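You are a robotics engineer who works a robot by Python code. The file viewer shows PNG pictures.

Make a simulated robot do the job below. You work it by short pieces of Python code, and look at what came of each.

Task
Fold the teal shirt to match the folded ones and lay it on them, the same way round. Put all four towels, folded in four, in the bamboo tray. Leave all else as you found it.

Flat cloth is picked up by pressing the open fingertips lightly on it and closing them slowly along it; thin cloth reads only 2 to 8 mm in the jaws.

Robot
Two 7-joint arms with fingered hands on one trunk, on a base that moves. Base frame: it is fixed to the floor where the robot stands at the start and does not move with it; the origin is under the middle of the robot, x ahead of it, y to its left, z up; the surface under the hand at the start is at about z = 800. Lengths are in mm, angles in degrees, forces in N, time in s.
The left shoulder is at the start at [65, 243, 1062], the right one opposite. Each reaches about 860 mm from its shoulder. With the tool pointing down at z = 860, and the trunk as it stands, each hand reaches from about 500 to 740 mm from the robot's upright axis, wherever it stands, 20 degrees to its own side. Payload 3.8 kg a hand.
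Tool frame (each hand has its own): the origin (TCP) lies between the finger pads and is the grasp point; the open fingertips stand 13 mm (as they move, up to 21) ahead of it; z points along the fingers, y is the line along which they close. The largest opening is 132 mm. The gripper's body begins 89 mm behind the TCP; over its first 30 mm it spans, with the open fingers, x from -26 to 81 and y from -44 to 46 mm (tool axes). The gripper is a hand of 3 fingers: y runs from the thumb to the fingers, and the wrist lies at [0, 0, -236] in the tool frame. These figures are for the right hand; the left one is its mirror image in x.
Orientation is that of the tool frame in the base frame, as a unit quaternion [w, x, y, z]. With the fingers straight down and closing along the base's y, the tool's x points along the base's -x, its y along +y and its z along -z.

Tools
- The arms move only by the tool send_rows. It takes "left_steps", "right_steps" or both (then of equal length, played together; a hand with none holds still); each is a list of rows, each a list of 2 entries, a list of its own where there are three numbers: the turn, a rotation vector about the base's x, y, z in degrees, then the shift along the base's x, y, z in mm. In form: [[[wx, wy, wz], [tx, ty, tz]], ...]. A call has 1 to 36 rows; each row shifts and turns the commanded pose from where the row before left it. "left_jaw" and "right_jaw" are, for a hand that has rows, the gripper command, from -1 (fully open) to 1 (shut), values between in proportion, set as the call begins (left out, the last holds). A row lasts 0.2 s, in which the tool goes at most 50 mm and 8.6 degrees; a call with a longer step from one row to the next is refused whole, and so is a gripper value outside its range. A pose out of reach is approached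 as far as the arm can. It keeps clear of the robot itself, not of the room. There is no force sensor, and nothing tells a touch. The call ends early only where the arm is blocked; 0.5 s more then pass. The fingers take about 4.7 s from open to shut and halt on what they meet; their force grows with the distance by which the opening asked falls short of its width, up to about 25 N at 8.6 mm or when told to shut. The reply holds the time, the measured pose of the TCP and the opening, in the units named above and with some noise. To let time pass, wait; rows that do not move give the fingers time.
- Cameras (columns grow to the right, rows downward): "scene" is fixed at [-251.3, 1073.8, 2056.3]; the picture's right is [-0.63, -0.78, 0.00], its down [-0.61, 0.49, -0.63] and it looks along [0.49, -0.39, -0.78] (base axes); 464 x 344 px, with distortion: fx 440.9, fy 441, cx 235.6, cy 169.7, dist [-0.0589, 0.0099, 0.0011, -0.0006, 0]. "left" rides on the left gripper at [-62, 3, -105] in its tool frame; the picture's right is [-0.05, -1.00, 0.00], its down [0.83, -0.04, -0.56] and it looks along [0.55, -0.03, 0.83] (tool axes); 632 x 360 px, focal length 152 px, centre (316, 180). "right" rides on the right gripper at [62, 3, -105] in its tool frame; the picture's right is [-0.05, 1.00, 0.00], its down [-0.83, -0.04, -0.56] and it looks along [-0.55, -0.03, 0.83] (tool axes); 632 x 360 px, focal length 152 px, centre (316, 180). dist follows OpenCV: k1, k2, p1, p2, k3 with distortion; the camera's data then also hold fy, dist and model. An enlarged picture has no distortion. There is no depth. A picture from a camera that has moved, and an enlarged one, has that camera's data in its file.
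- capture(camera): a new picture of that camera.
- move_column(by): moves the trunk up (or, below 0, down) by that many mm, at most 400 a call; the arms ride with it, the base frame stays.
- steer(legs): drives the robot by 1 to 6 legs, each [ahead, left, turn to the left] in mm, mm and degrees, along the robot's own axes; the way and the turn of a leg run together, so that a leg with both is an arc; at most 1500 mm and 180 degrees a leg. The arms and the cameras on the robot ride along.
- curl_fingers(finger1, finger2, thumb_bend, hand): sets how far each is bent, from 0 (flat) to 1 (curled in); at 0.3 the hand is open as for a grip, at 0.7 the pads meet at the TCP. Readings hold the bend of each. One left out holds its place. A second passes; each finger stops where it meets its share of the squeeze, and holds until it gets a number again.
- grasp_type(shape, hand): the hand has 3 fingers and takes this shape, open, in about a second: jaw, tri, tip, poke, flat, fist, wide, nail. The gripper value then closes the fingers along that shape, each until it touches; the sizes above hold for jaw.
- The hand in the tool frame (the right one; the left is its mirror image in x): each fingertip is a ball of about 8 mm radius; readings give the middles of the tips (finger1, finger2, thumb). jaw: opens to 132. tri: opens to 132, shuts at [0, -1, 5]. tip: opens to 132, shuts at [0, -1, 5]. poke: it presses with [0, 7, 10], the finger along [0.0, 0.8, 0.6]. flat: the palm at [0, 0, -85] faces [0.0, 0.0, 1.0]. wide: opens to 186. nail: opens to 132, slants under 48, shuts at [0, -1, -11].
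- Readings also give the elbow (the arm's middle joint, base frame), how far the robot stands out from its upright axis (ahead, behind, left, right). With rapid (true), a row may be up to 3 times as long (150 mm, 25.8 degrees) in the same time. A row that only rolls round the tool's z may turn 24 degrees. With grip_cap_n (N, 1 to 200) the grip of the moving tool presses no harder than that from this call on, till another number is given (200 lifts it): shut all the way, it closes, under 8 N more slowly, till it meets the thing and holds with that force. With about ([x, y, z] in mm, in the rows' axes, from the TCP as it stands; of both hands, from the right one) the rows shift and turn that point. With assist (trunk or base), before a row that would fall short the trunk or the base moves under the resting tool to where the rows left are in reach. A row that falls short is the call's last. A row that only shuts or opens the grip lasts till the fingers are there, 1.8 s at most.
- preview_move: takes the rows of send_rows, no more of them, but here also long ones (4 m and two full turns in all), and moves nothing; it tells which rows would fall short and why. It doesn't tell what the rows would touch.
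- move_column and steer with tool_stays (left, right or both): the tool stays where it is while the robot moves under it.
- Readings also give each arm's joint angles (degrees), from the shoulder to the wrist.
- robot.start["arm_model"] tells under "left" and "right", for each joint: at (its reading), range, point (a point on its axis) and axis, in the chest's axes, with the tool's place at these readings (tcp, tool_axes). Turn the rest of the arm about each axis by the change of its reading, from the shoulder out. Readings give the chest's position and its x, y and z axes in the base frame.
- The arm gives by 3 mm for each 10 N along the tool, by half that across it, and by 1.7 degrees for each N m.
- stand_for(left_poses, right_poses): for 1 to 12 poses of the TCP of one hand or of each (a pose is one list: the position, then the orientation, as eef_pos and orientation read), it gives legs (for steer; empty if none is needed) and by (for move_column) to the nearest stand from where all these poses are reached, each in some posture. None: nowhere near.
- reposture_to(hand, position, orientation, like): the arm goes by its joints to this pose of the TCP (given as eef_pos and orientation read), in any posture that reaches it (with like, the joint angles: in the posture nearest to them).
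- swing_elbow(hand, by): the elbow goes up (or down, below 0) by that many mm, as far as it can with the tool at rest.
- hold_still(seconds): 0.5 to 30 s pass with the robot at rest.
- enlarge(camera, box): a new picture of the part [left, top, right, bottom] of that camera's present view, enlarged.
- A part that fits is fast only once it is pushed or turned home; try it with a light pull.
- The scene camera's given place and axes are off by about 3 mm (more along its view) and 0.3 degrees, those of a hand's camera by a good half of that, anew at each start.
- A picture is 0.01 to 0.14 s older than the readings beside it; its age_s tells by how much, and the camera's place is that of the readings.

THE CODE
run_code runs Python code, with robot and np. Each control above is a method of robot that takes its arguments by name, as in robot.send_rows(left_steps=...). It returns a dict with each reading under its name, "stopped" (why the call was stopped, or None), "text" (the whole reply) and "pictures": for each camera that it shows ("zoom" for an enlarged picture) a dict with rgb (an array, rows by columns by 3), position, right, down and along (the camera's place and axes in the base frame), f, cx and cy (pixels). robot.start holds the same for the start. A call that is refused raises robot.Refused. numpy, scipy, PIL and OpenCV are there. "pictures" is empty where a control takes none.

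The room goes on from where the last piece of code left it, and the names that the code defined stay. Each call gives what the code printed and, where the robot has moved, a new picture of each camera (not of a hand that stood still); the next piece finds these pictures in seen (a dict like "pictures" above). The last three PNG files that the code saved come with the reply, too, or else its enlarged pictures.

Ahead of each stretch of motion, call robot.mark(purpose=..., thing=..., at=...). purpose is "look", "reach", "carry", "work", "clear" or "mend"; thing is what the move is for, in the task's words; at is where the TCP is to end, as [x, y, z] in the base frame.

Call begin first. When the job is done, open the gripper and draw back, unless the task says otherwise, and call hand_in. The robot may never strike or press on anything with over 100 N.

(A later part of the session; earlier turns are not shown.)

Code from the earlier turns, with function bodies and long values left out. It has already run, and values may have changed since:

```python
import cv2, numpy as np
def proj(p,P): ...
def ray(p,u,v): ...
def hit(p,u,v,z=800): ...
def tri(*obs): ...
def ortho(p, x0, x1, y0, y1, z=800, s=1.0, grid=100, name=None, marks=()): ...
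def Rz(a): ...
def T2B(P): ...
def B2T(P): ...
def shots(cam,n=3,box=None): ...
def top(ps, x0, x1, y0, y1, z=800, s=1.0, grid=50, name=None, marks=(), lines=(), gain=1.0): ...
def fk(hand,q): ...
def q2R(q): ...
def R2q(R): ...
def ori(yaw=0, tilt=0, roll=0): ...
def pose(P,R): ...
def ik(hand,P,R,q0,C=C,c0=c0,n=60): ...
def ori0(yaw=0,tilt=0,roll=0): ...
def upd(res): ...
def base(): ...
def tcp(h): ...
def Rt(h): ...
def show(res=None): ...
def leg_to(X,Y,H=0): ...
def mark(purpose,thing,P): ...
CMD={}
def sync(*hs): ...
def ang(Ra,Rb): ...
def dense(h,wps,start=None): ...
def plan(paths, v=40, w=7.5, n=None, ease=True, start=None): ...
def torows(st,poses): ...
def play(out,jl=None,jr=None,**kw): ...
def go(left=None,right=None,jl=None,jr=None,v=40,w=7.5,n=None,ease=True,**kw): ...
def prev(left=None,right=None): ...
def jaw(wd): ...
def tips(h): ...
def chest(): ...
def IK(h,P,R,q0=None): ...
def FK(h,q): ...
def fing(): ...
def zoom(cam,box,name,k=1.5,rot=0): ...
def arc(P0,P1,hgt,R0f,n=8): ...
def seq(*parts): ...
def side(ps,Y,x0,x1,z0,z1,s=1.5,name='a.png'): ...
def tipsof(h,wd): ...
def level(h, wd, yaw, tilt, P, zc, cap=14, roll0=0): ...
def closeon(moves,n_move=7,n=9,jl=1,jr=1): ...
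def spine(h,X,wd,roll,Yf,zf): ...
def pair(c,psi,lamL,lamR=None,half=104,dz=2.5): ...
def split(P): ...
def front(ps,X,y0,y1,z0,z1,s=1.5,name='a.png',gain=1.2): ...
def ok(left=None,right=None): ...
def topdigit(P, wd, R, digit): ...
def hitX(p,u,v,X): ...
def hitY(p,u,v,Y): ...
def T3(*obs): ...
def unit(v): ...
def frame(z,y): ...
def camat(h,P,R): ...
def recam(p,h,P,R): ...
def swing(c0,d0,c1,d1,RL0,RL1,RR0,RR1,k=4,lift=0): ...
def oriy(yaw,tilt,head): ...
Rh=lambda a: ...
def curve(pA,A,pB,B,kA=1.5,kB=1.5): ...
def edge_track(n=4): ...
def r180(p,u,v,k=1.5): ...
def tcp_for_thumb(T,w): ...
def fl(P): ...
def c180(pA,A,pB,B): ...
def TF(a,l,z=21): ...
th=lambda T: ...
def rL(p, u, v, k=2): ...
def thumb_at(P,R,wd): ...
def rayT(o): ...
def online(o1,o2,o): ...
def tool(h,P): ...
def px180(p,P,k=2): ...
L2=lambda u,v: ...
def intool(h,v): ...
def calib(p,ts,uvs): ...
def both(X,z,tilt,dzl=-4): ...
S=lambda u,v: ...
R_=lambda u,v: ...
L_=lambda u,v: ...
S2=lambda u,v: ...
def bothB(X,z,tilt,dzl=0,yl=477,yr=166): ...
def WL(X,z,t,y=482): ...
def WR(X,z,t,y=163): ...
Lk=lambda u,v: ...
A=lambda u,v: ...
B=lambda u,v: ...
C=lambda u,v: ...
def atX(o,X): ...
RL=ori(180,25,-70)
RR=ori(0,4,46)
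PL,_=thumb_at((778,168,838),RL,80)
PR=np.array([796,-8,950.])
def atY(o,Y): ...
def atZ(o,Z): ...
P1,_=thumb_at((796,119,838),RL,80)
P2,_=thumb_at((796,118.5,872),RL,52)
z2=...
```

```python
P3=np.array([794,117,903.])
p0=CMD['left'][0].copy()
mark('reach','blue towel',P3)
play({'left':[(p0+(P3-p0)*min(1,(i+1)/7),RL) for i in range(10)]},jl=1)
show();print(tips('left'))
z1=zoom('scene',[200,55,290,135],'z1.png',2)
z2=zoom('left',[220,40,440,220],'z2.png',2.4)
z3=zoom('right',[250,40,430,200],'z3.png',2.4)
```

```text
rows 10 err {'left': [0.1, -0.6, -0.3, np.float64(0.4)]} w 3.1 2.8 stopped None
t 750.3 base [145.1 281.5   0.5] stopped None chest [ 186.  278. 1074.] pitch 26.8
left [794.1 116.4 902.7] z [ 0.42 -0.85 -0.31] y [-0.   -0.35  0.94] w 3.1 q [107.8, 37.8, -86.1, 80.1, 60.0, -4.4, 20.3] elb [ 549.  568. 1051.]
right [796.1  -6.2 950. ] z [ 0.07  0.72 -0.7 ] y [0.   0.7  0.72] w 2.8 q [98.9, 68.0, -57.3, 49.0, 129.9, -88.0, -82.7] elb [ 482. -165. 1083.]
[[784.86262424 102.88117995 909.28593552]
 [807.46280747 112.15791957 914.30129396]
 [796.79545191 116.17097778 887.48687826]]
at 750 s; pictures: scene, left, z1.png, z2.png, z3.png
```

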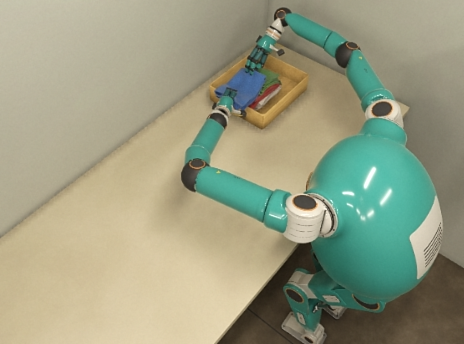

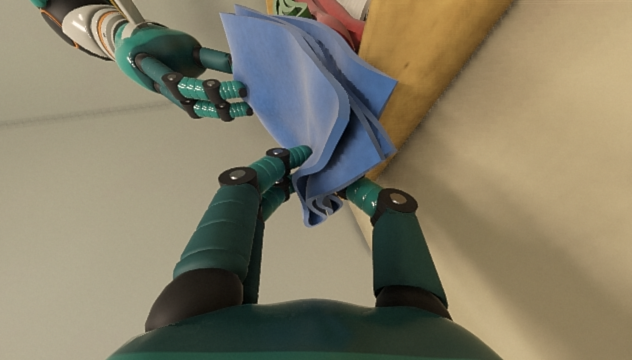

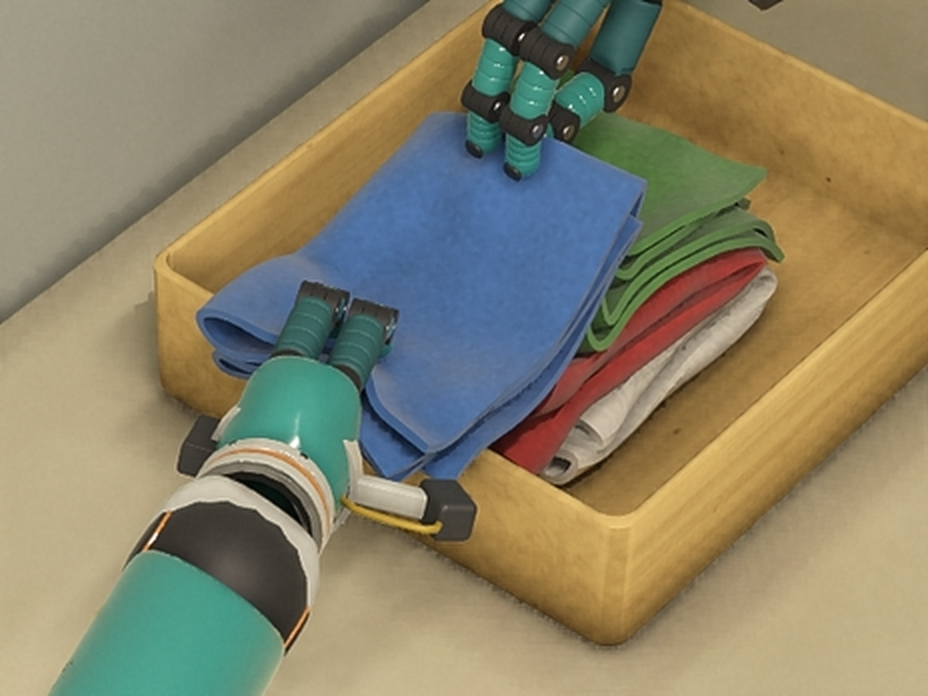

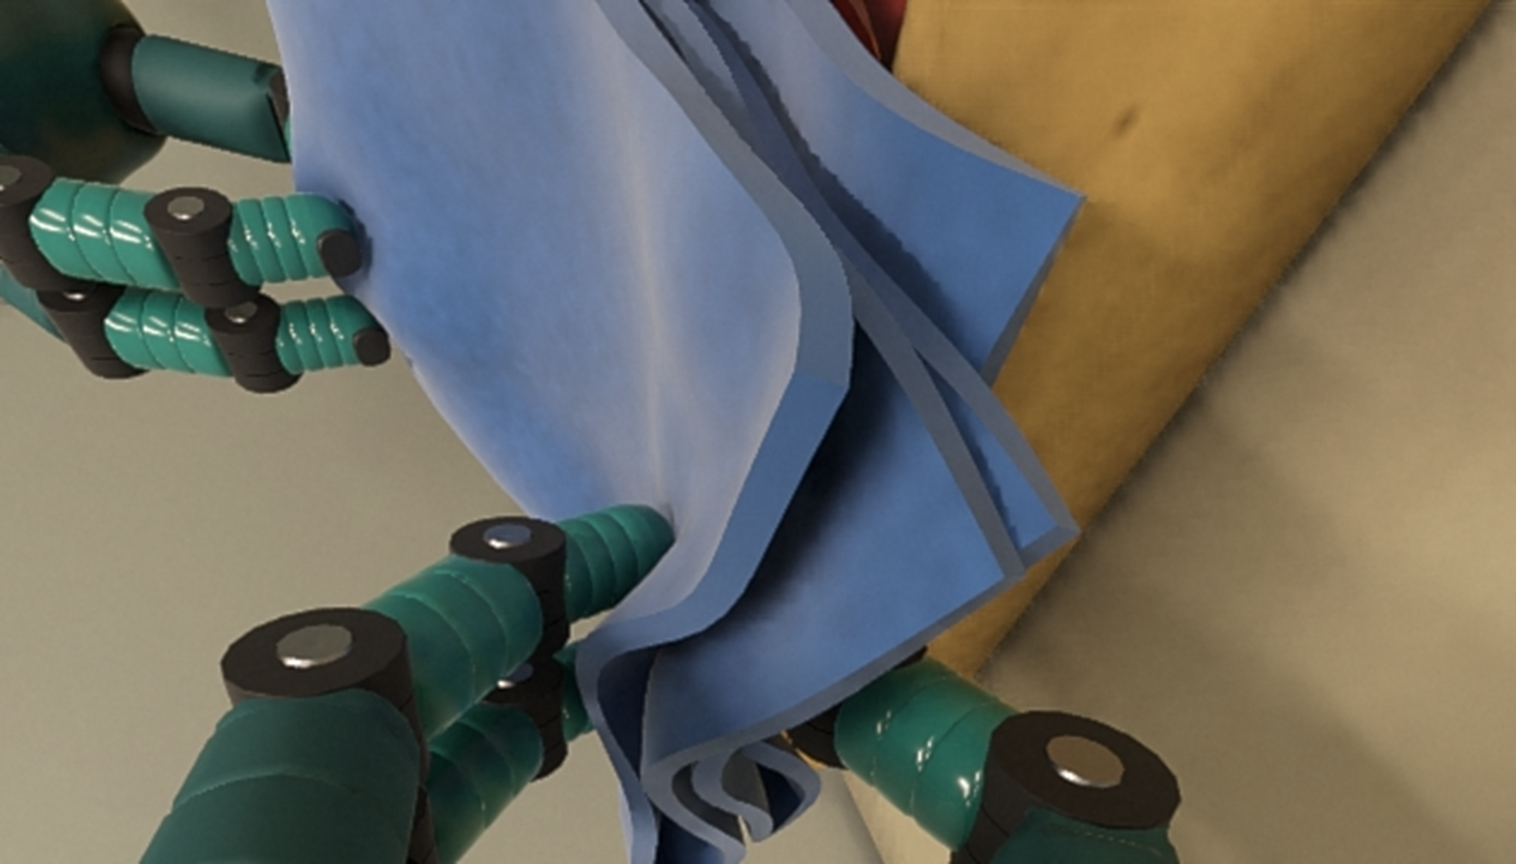

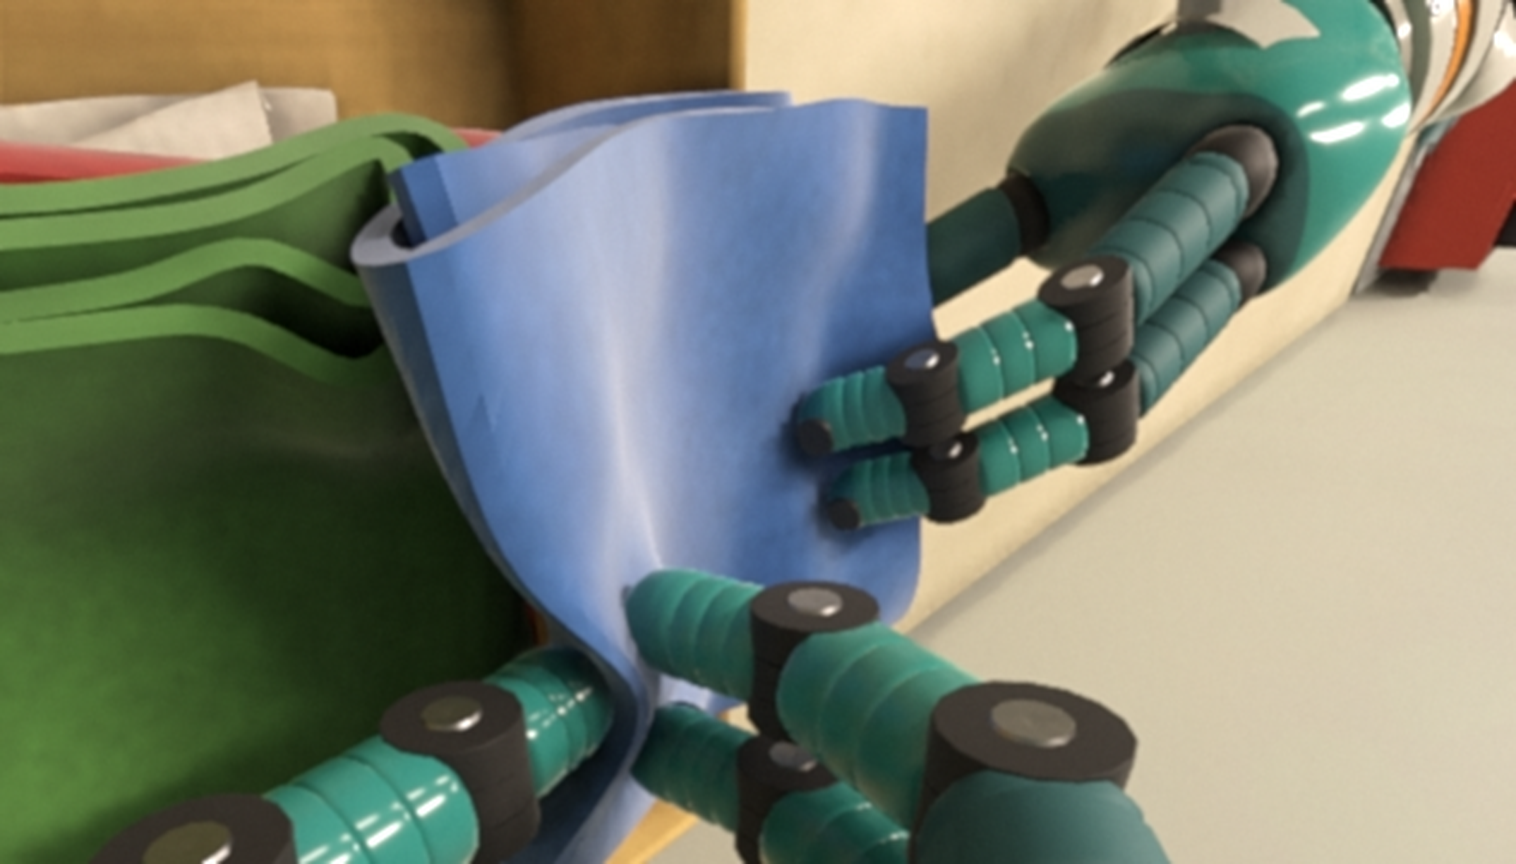

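```python
def toolpt(h,p,u,v,x):
    c=Rt(h).T@(np.array(p['position'])-T2B(tcp(h)));d=Rt(h).T@ray(p,u,v)
    return (c+d*(x-c[0])/d[0]).round(1)
pl=seen['left'];pr=robot.capture(camera='right')['pictures']['right']
kL=toolpt('left',pl,398,197,-11);kL2=toolpt('left',z2,800/2.4,722/2.4,-9);print('left thumb knuckles',kL,kL2)
kR=toolpt('right',pr,235,198,11);kR2=toolpt('right',pr,283,173,9);print('right thumb knuckles',kR,kR2)
for rl in(-70,-62,-55):
    R=ori(180,25,rl);print(rl,B2T(R@np.r_[0,kL[1:]]).round(0),B2T(R@np.r_[0,kL2[1:]]).round(0),B2T(R@np.array([0,-13,4])).round(0))
for rr in(46,40,34):
    R=ori(0,8,rr);print(rr,B2T(R@np.r_[0,kR[1:]]).round(0),B2T(R@np.r_[0,kR2[1:]]).round(0),B2T(R@np.array([0,-11,4])).round(0))
for rr,tl in((46,8),(46,12),(42,8),(40,8),(50,14)):
    RR2=ori(0,tl,rr)
    print(rr,tl,ok(left=[((795,100,960),ori(180,25,-66)),((795,6,975),ori(180,25,-60)),((795,6,920),ori(180,25,-58))],right=[((797,-28,980),ori(0,5,46)),((797,-122,980),RR2),((797,-122,928),RR2)]))
```

```text
left thumb knuckles [-11.  -44.7 -41.3] [ -9.  -13.4 -35. ]
right thumb knuckles [ 11.  -43.4 -42.4] [  9.  -22.8 -14.9]
-70 [-17.  50. -29.] [-15.  34.  -2.] [  2.   1. -13.]
-62 [-17.  54. -22.] [-15.  34.   3.] [  2.   3. -13.]
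-55 [-17.  56. -15.] [-15.  34.   7.] [  2.   4. -13.]
46 [ -6. -60.  -2.] [ -2. -26.  -6.] [  1.  -5. -11.]
40 [ -6. -60.   4.] [ -2. -27.  -3.] [  1.  -6. -10.]
34 [ -6. -59.  11.] [ -2. -27.  -1.] [ 1. -7. -9.]
right hand would fall short: row 2, 3 (row 2: the arm is stretched; short by 11.0 mm and 0.0 degrees; the last pose is in reach with the trunk moved by -50.0 mm; with assist the robot looks for a place from which the rows are in reach)
left fingertips at the last pose, as now bent (base frame): [[772.0, 152.0, 922.0], [792.0, 165.0, 929.0], [779.0, 172.0, 904.0]]
right fingertips at the last pose, as now bent (base frame): [[792.0, 53.0, 929.0], [816.0, 56.0, 931.0], [806.0, 40.0, 919.0]]
46 8 False
46 12 True
42 8 True
40 8 True
50 14 True
at 750 s; pictures: scene
```

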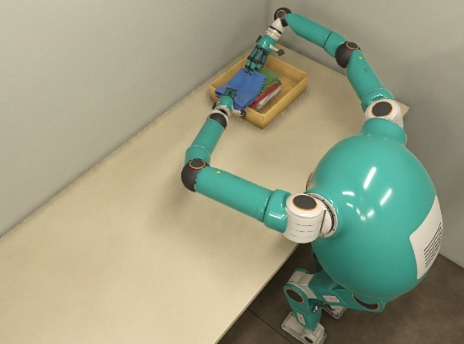

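```python
RL1=ori(180,25,-67);RL2=ori(180,25,-62);RR1=ori(0,6,46);RR2=ori(0,11,45)
L=[((795,108,958),RL1),((795,62,982),ori(180,25,-64)),((795,6,972),RL2)]
Rr=[((796,-18,975),RR1),((797,-66,984),ori(0,9,45)),((797,-122,970),RR2)]
if ok(left=L,right=Rr):
    mark('carry','blue towel',L[-1][0])
    go(left=L,right=Rr,n=14)
    show()
    z1=zoom('scene',[200,30,310,125],'z1.png',2)
    z2=zoom('left',[180,0,480,240],'z2.png',2.4)
    z3=zoom('right',[150,20,450,240],'z3.png',2.4)
```

```text
rows 14 err {'left': [0.2, -0.8, -0.5, np.float64(0.1)], 'right': [-0.4, 2.4, -0.2, np.float64(0.3)]} w 2.8 2.8 stopped None
t 753.7 base [145.1 281.5   0.5] stopped None chest [ 186.  278. 1075.] pitch 26.7
left [795.2   5.2 971.5] z [ 0.42 -0.8  -0.42] y [ 0.   -0.47  0.88] w 2.8 q [143.2, 13.4, -128.7, 61.5, 77.1, 10.1, 50.7] elb [ 514.  397. 1196.]
right [ 796.6 -119.6  969.8] z [ 0.19  0.69 -0.7 ] y [0.   0.71 0.7 ] w 2.8 q [102.0, 70.2, -58.6, 29.7, 129.1, -96.2, -96.2] elb [ 477. -170. 1100.]
at 754 s; pictures: scene, right, left, z1.png, z2.png, z3.png
```

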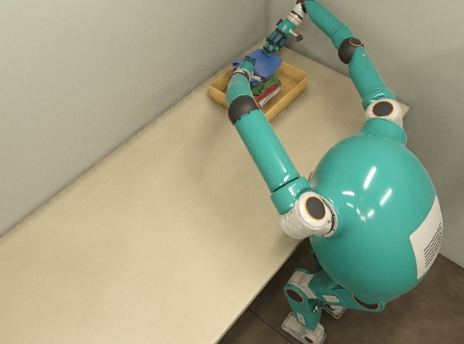

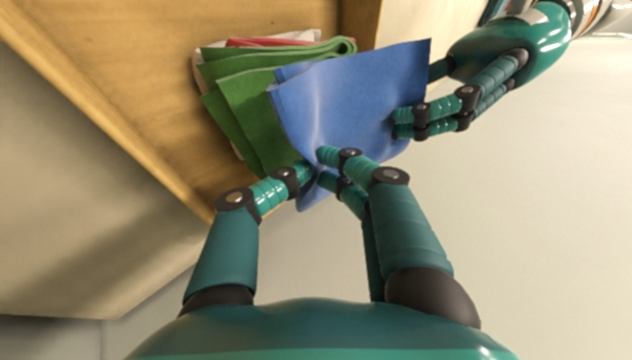

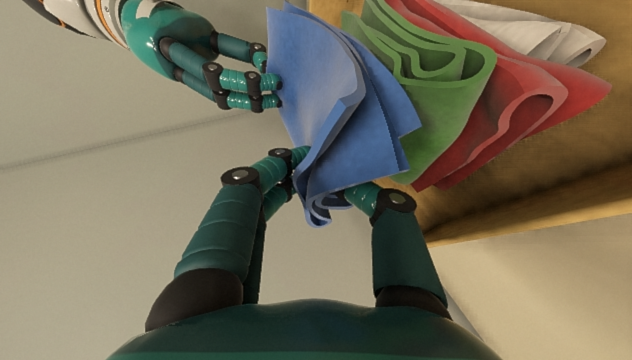

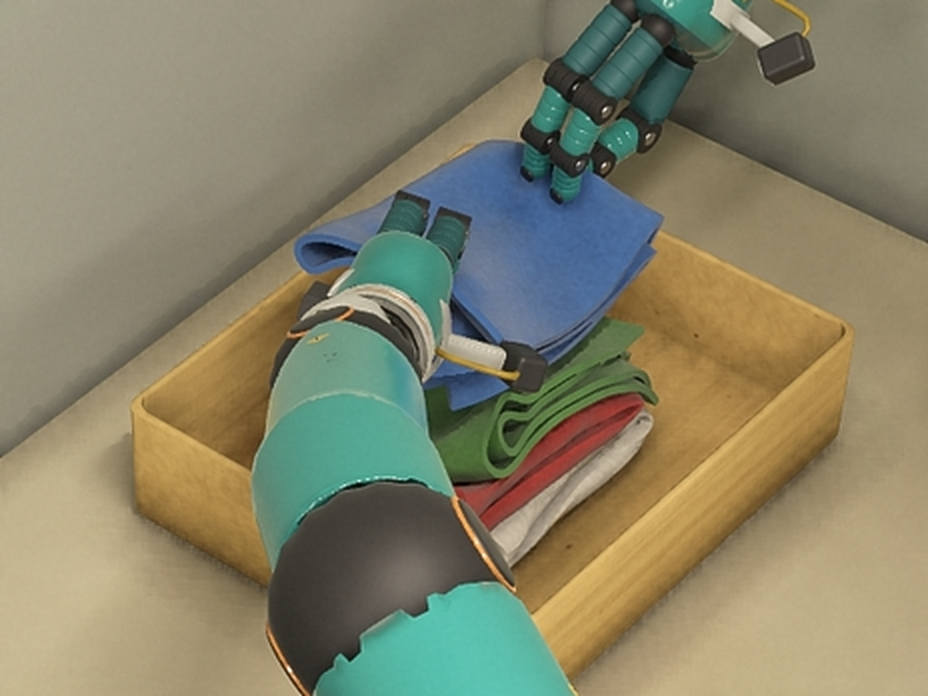

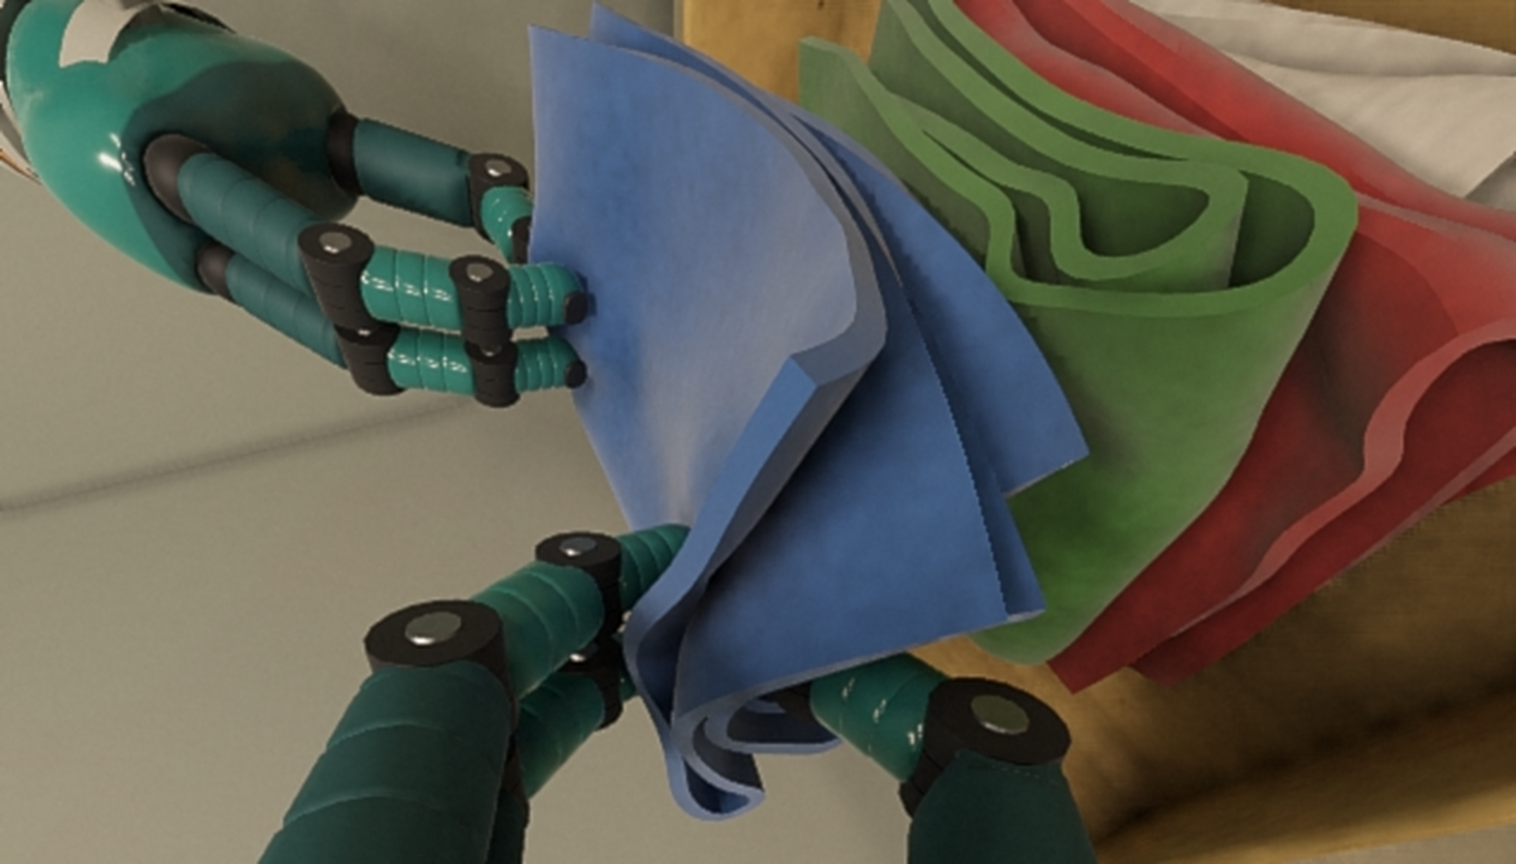

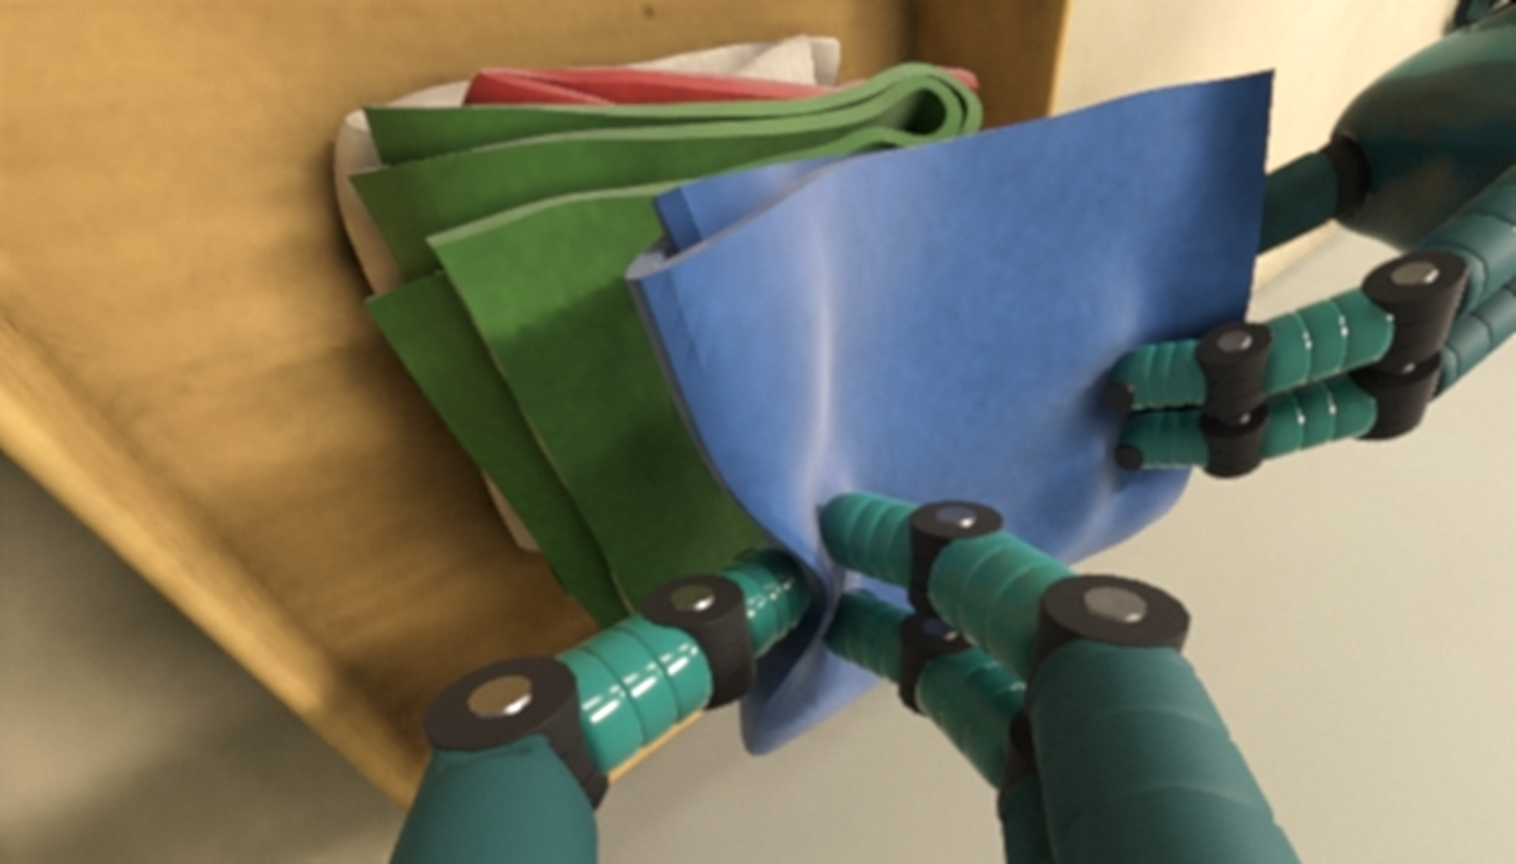

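```python
print('top near corner',T3(B(792,357),C(1274,70)))
print('spine near top',T3(B(529,27),C(628,276)))
print('spine near inner',T3(B(595,3),C(655,200)))
print('green top near corner',T3(B(801,38),C(428,240)))
print('green spine near',T3(B(1357,205),C(920,62)),T3(B(1150,312),C(975,135)))
print('lowest near corner',T3(B(1088,455),A(453,409)))
print('far top',T3(B(712,818),A(297,245)))
print('green right ends',[atZ(C(*p),878) for p in((366,108),(350,177),(428,240),(366,300),(600,622))])
print('green spine far',[atZ(B(*p),880) for p in((1030,662),(1230,480))])
```

```text
top near corner (array([725.4,  25.4, 977.3]), array([2.6, 2.6]))
spine near top (array([ 735.7, -137.1,  953.3]), array([2.3, 2.3]))
spine near inner (array([ 730.1, -122.4,  940.5]), array([2.6, 2.6]))
green top near corner (array([ 740.8, -136.2,  871.9]), array([2.2, 2.2]))
green spine near (array([724.1,  22.4, 878.9]), array([0.1, 0.1])) (array([738.6,  17.7, 904. ]), array([2., 2.]))
lowest near corner (array([750.9,  33.2, 928.6]), array([6.6, 6.6]))
far top (array([869.8,  28.8, 979. ]), array([2., 2.]))
green right ends [array([ 721.5, -138.2,  878. ]), array([ 730.5, -145.9,  878. ]), array([ 742. , -137.6,  878. ]), array([ 749.3, -153.6,  878. ]), array([ 852.1, -136.6,  878. ])]
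green spine far [array([829.1,  39. , 880. ]), array([761. ,  38.7, 880. ])]
at 754 s; pictures: none, as the robot has not moved
```

```python
RL3=ori(180,25,-59);RR3=ori(0,9,46)
L=[((795,7,921),RL3)];Rr=[((797,-126,911),RR3)]
if ok(left=L,right=Rr):
    mark('carry','blue towel',L[-1][0])
    go(left=L,right=Rr,n=8)
    show()
    z1=zoom('scene',[200,30,310,125],'z1.png',2)
    z2=zoom('left',[180,0,560,260],'z2.png',2.4)
    z3=zoom('right',[150,0,470,240],'z3.png',2.4)
```

```text
rows 8 err {'left': [0.3, 0.0, -0.7, np.float64(0.2)], 'right': [-0.4, 2.0, 0.8, np.float64(0.2)]} w 2.8 2.5 stopped None
t 756.4 base [145.1 281.4   0.5] stopped None chest [ 186.  278. 1075.] pitch 26.7
left [795.3   7.  920.3] z [ 0.42 -0.78 -0.46] y [-0.   -0.51  0.86] w 2.8 q [137.6, 11.9, -126.5, 59.5, 75.8, 7.1, 45.9] elb [ 523.  395. 1164.]
right [ 796.6 -124.   911.8] z [ 0.16  0.71 -0.68] y [-0.    0.69  0.72] w 2.5 q [100.0, 61.8, -57.9, 13.9, 127.3, -99.8, -107.0] elb [ 502. -139. 1074.]
at 757 s; pictures: scene, right, left, z1.png, z2.png, z3.png
```

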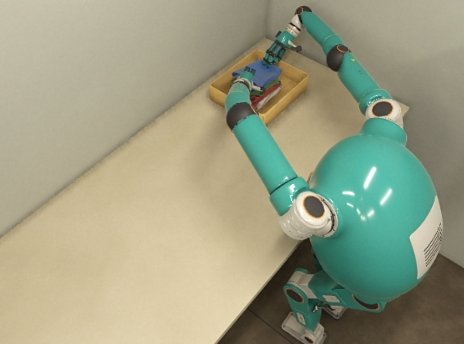

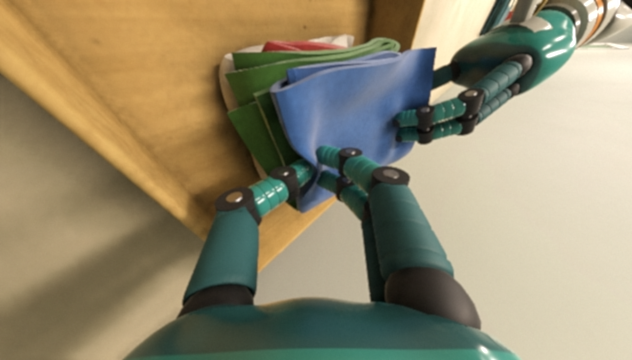

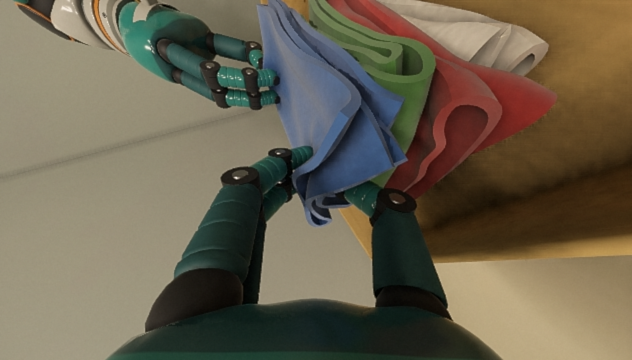

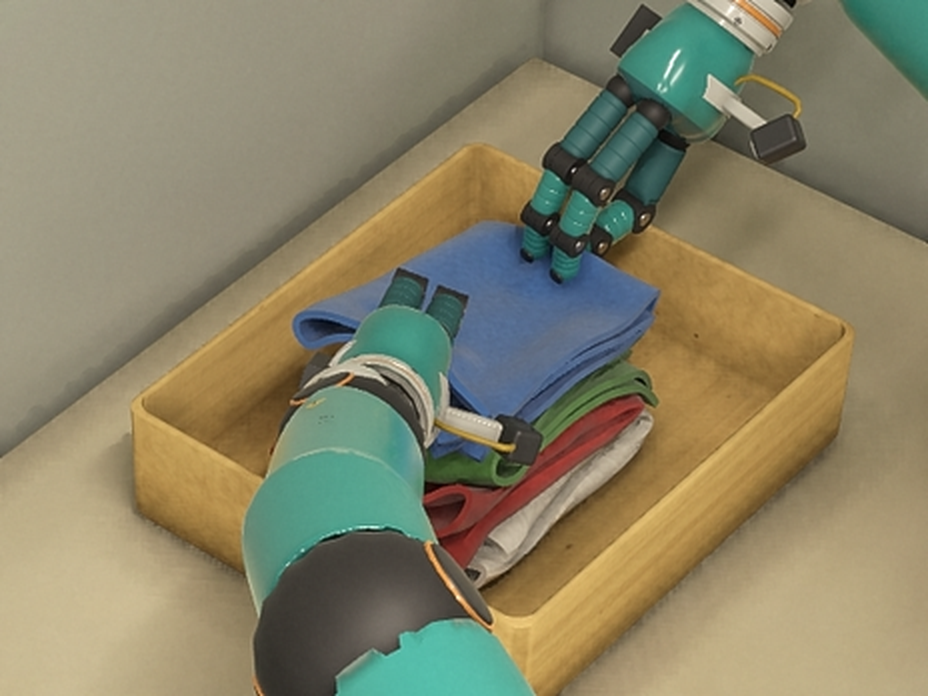

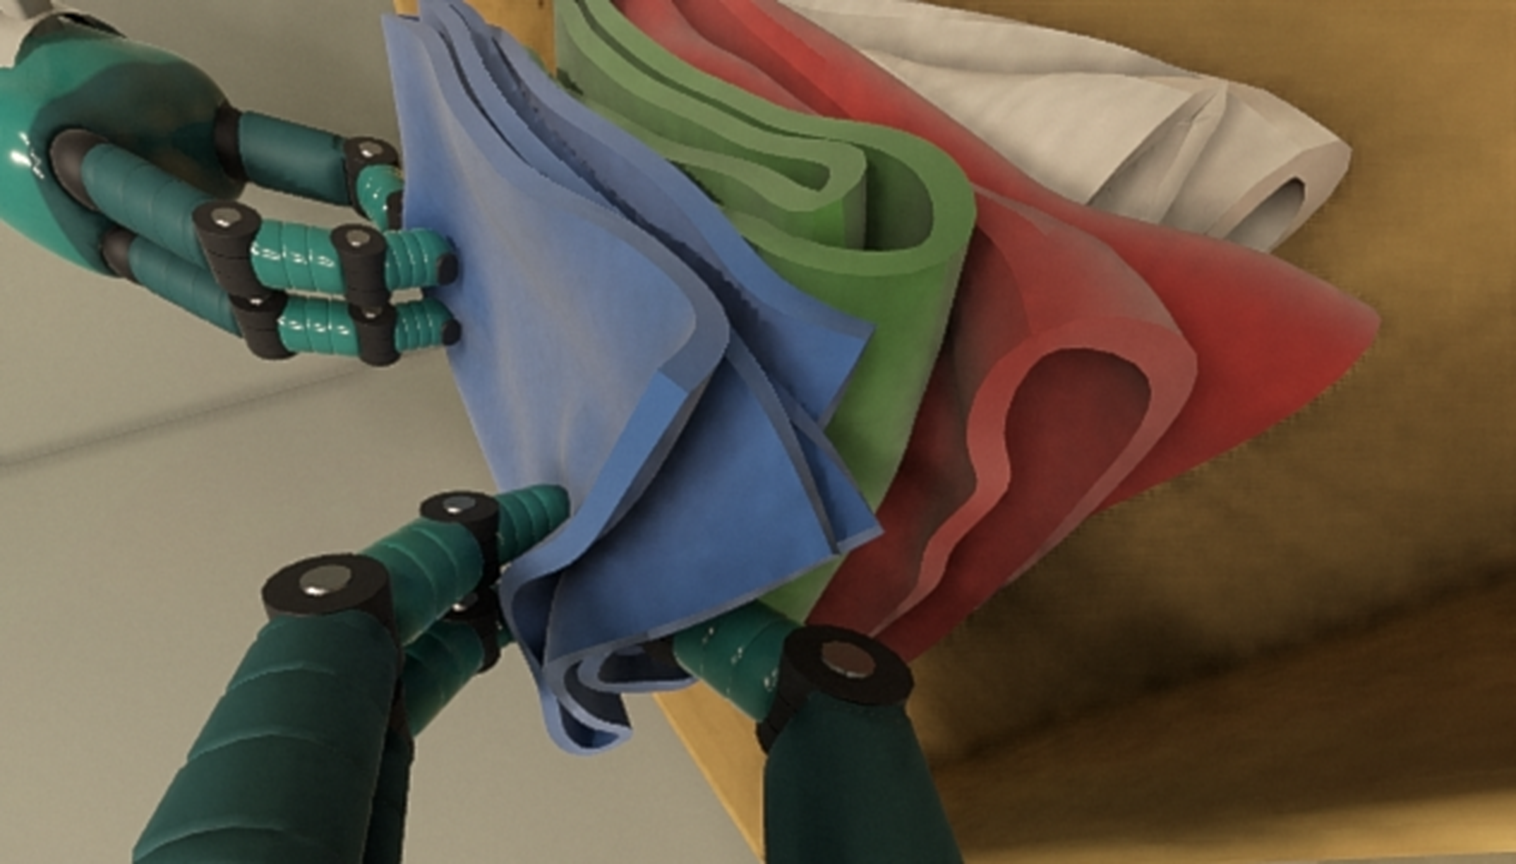

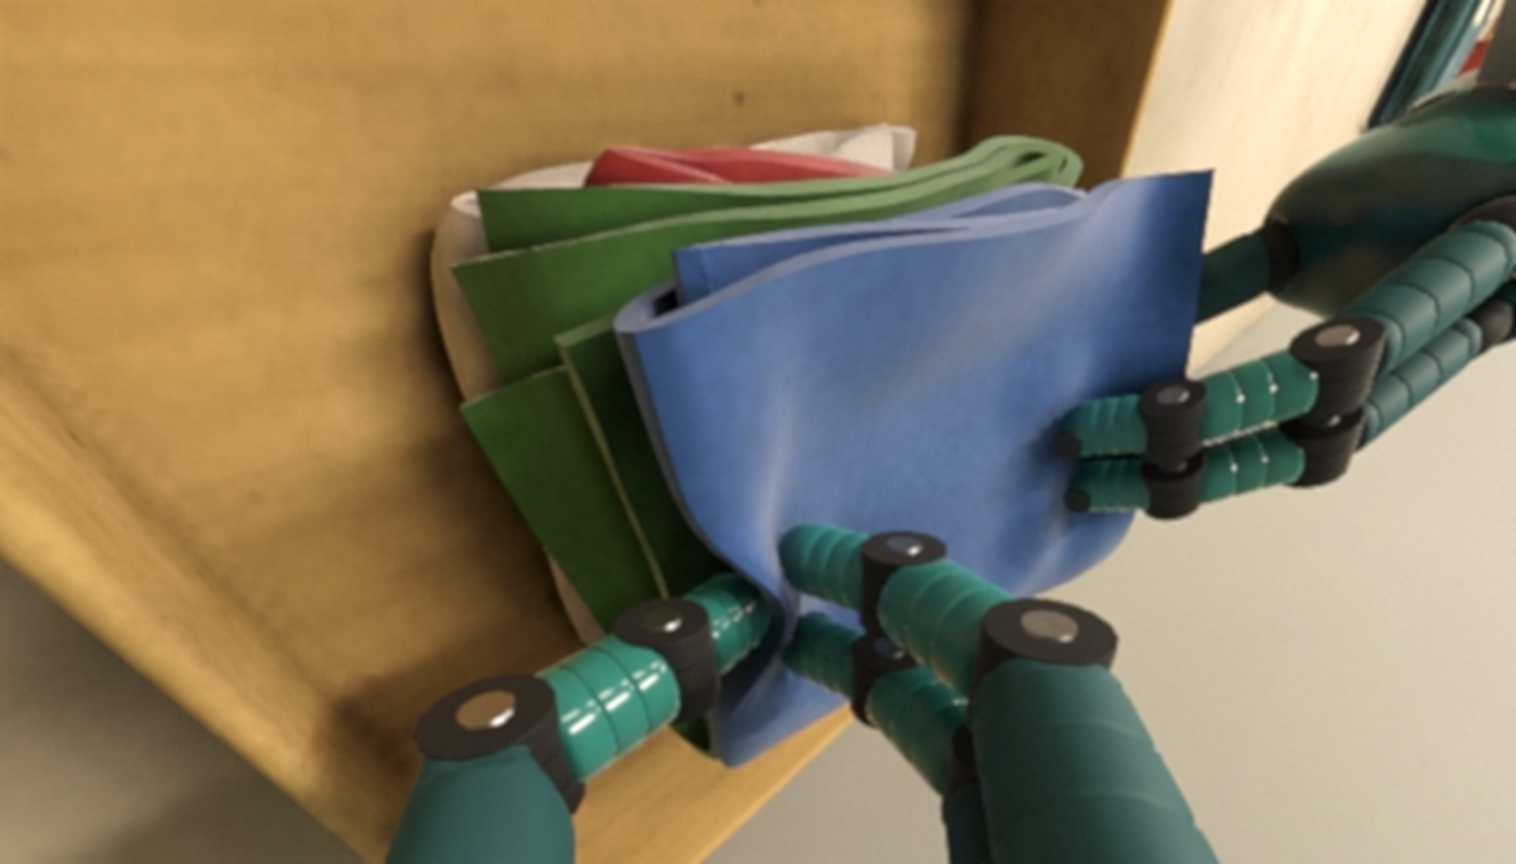

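```python
p0=CMD['left'][0].copy();P1=p0+np.array([0,0,12.])
P2=np.array([785,62,940.]);P3=np.array([745,150,975.]);RL4=ori(180,25,-55)
if ok(left=[(P1,RL3),(P2,RL3),(P3,RL4)]):
    mark('clear','blue towel',P3)
    play({'left':[(p0+(P1-p0)*min(1,(i+1)/6),RL3) for i in range(6)]},jl=jaw(36))
    go(left=[(P2,RL3),(P3,RL4)],n=12)
    show()
    z1=zoom('scene',[200,30,310,125],'z1.png',2)
    z2=zoom('left',[200,20,440,220],'z2.png',2.4)
    z3=zoom('right',[150,0,470,240],'z3.png',2.4)
```

```text
rows 6 err {'left': [0.9, -0.1, -0.1, np.float64(0.3)]} w 36.9 2.5 stopped None
rows 12 err {'left': [0.8, 0.5, -0.6, np.float64(0.4)]} w 36.6 2.5 stopped None
t 761.0 base [145.1 281.5   0.5] stopped None chest [ 186.  278. 1074.] pitch 26.8
left [745.8 150.5 974.4] z [ 0.43 -0.74 -0.52] y [ 0.   -0.57  0.82] w 36.6 q [134.2, 46.8, -104.2, 97.4, 67.8, -14.1, 30.9] elb [ 527.  582. 1196.]
right [ 796.8 -123.9  911.9] z [ 0.16  0.71 -0.69] y [-0.    0.69  0.72] w 2.5 q [100.2, 62.1, -58.3, 14.4, 127.6, -99.7, -106.7] elb [ 502. -140. 1073.]
at 761 s; pictures: scene, left, z1.png, z2.png, z3.png
```

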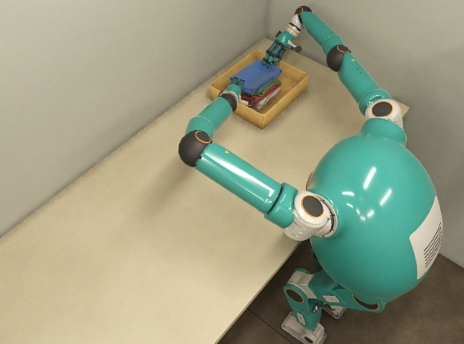

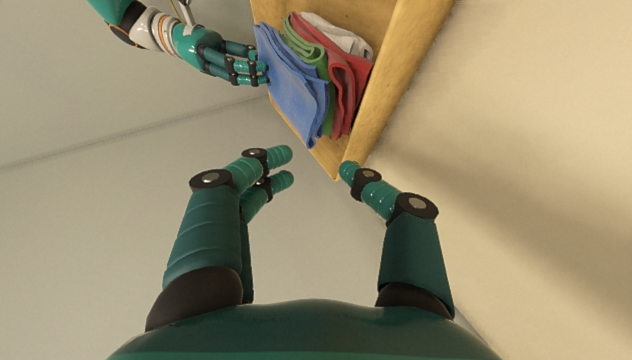

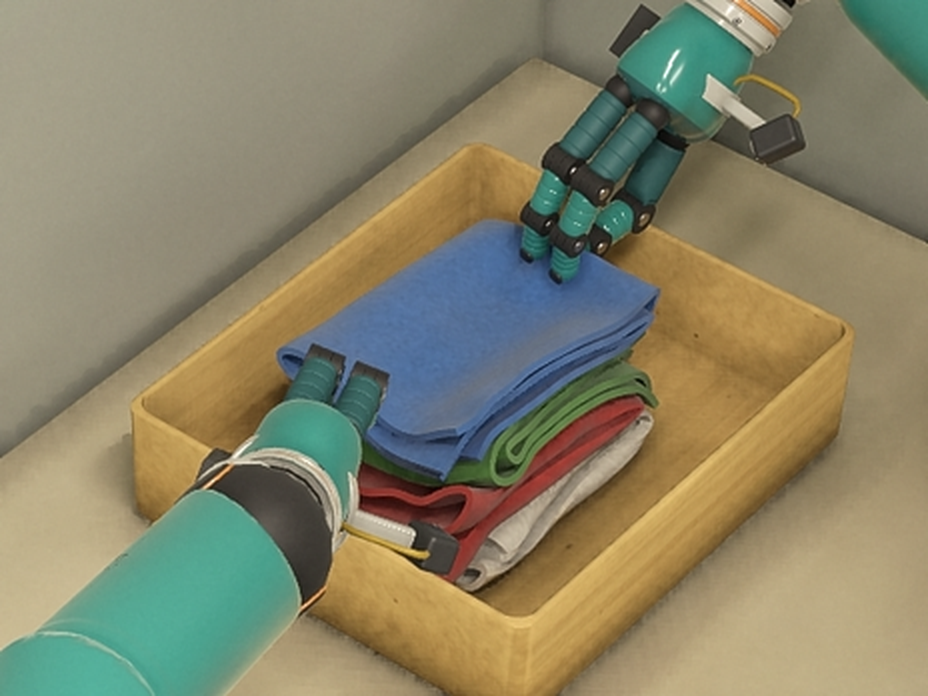

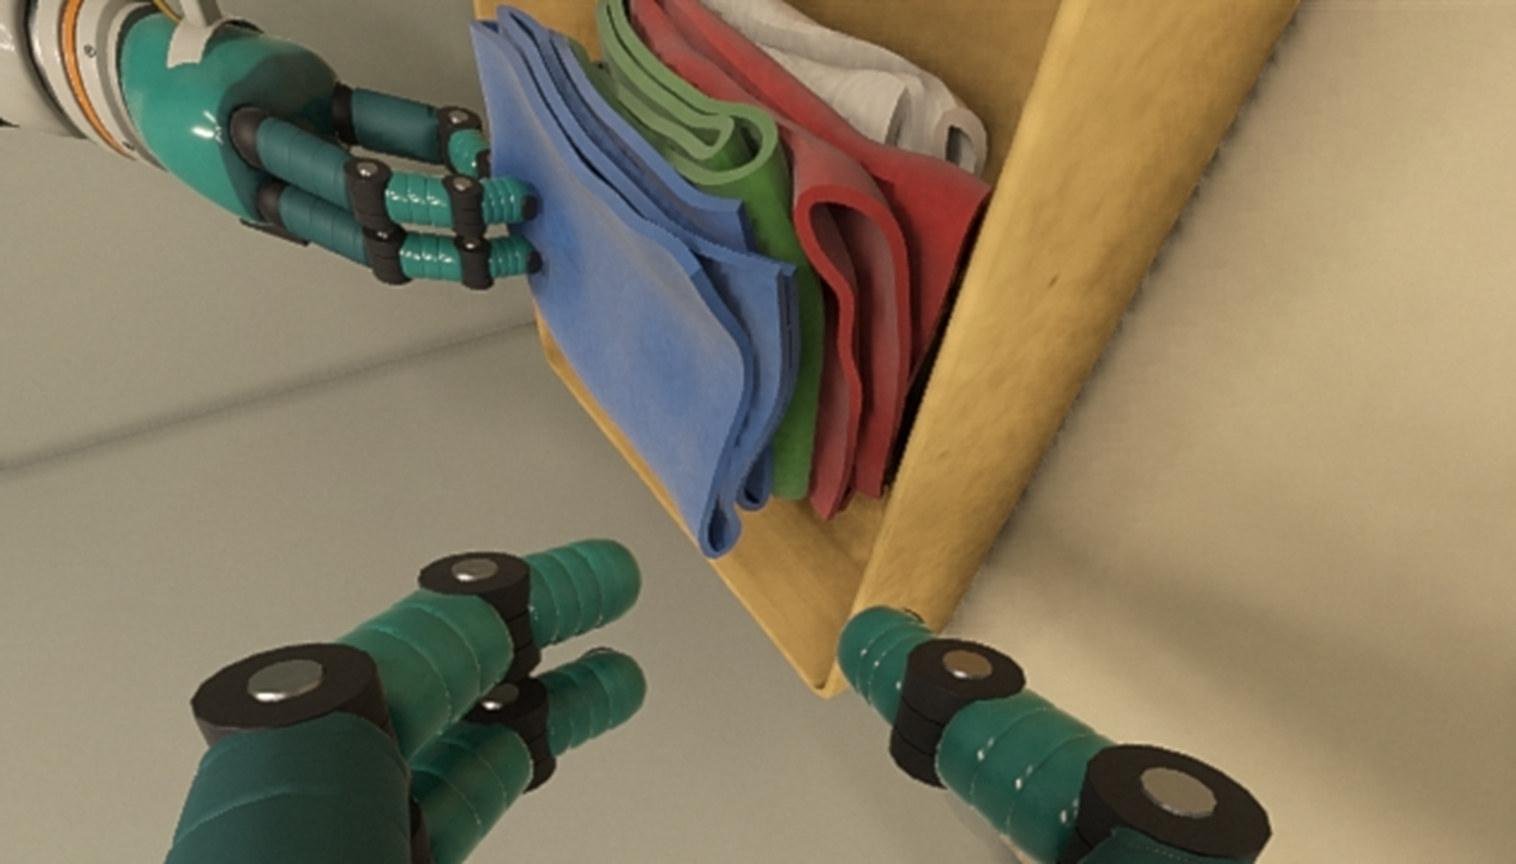

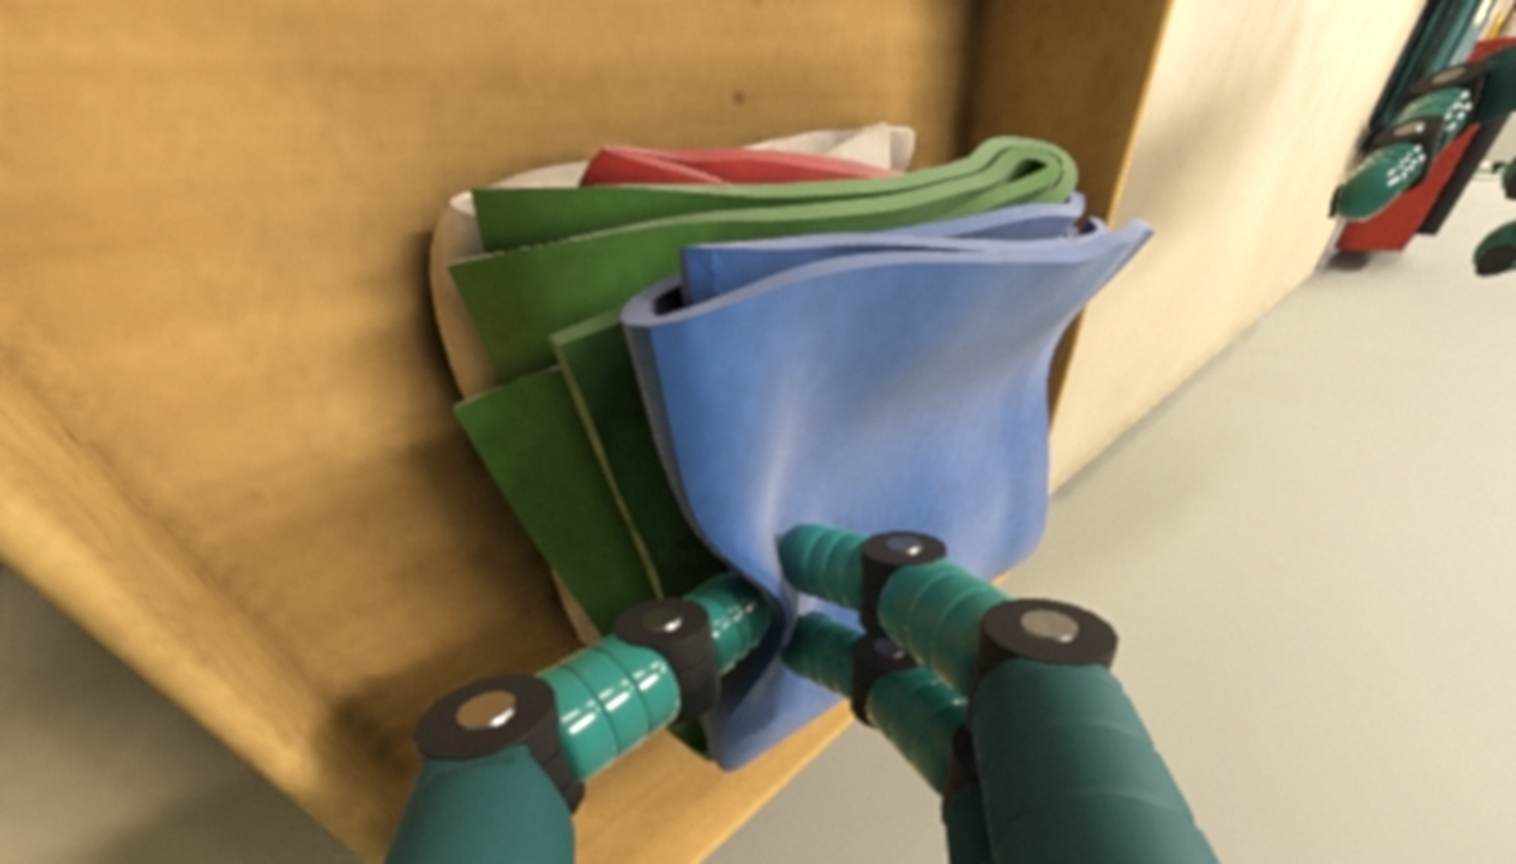

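```python
W=[((797,-131,917),ori(0,11,42)),((794,-143,932),ori(0,13,31)),((772,-145,1010),ori(0,14,20))]
if ok(right=W):
    mark('clear','blue towel',W[-1][0])
    go(right=W[:1],jr=jaw(38),n=7,ease=False)
    go(right=W[1:],n=11)
    show()
    z1=zoom('scene',[200,30,310,125],'z1.png',2)
    z2=zoom('left',[200,0,440,200],'z2.png',2.4)
    z3=zoom('right',[180,20,480,240],'z3.png',2.4)
```

```text
rows 7 err {'right': [-0.4, 1.6, 1.0, np.float64(0.4)]} w 36.6 38.4 stopped None
rows 11 err {'right': [-0.9, 1.7, 1.3, np.float64(0.4)]} w 36.6 38.4 stopped None
t 765.4 base [145.1 281.5   0.5] stopped None chest [ 186.  278. 1073.] pitch 26.9
left [745.8 150.3 974. ] z [ 0.43 -0.74 -0.52] y [ 0.   -0.58  0.82] w 36.6 q [134.4, 46.7, -104.4, 97.3, 68.1, -13.9, 30.7] elb [ 527.  582. 1196.]
right [ 771.1 -143.3 1011.3] z [ 0.25  0.34 -0.91] y [0.   0.94 0.35] w 38.4 q [108.6, 83.5, -62.6, 59.8, 111.3, -90.0, -81.3] elb [ 426. -210. 1143.]
at 765 s; pictures: scene, right, z1.png, z2.png, z3.png
```

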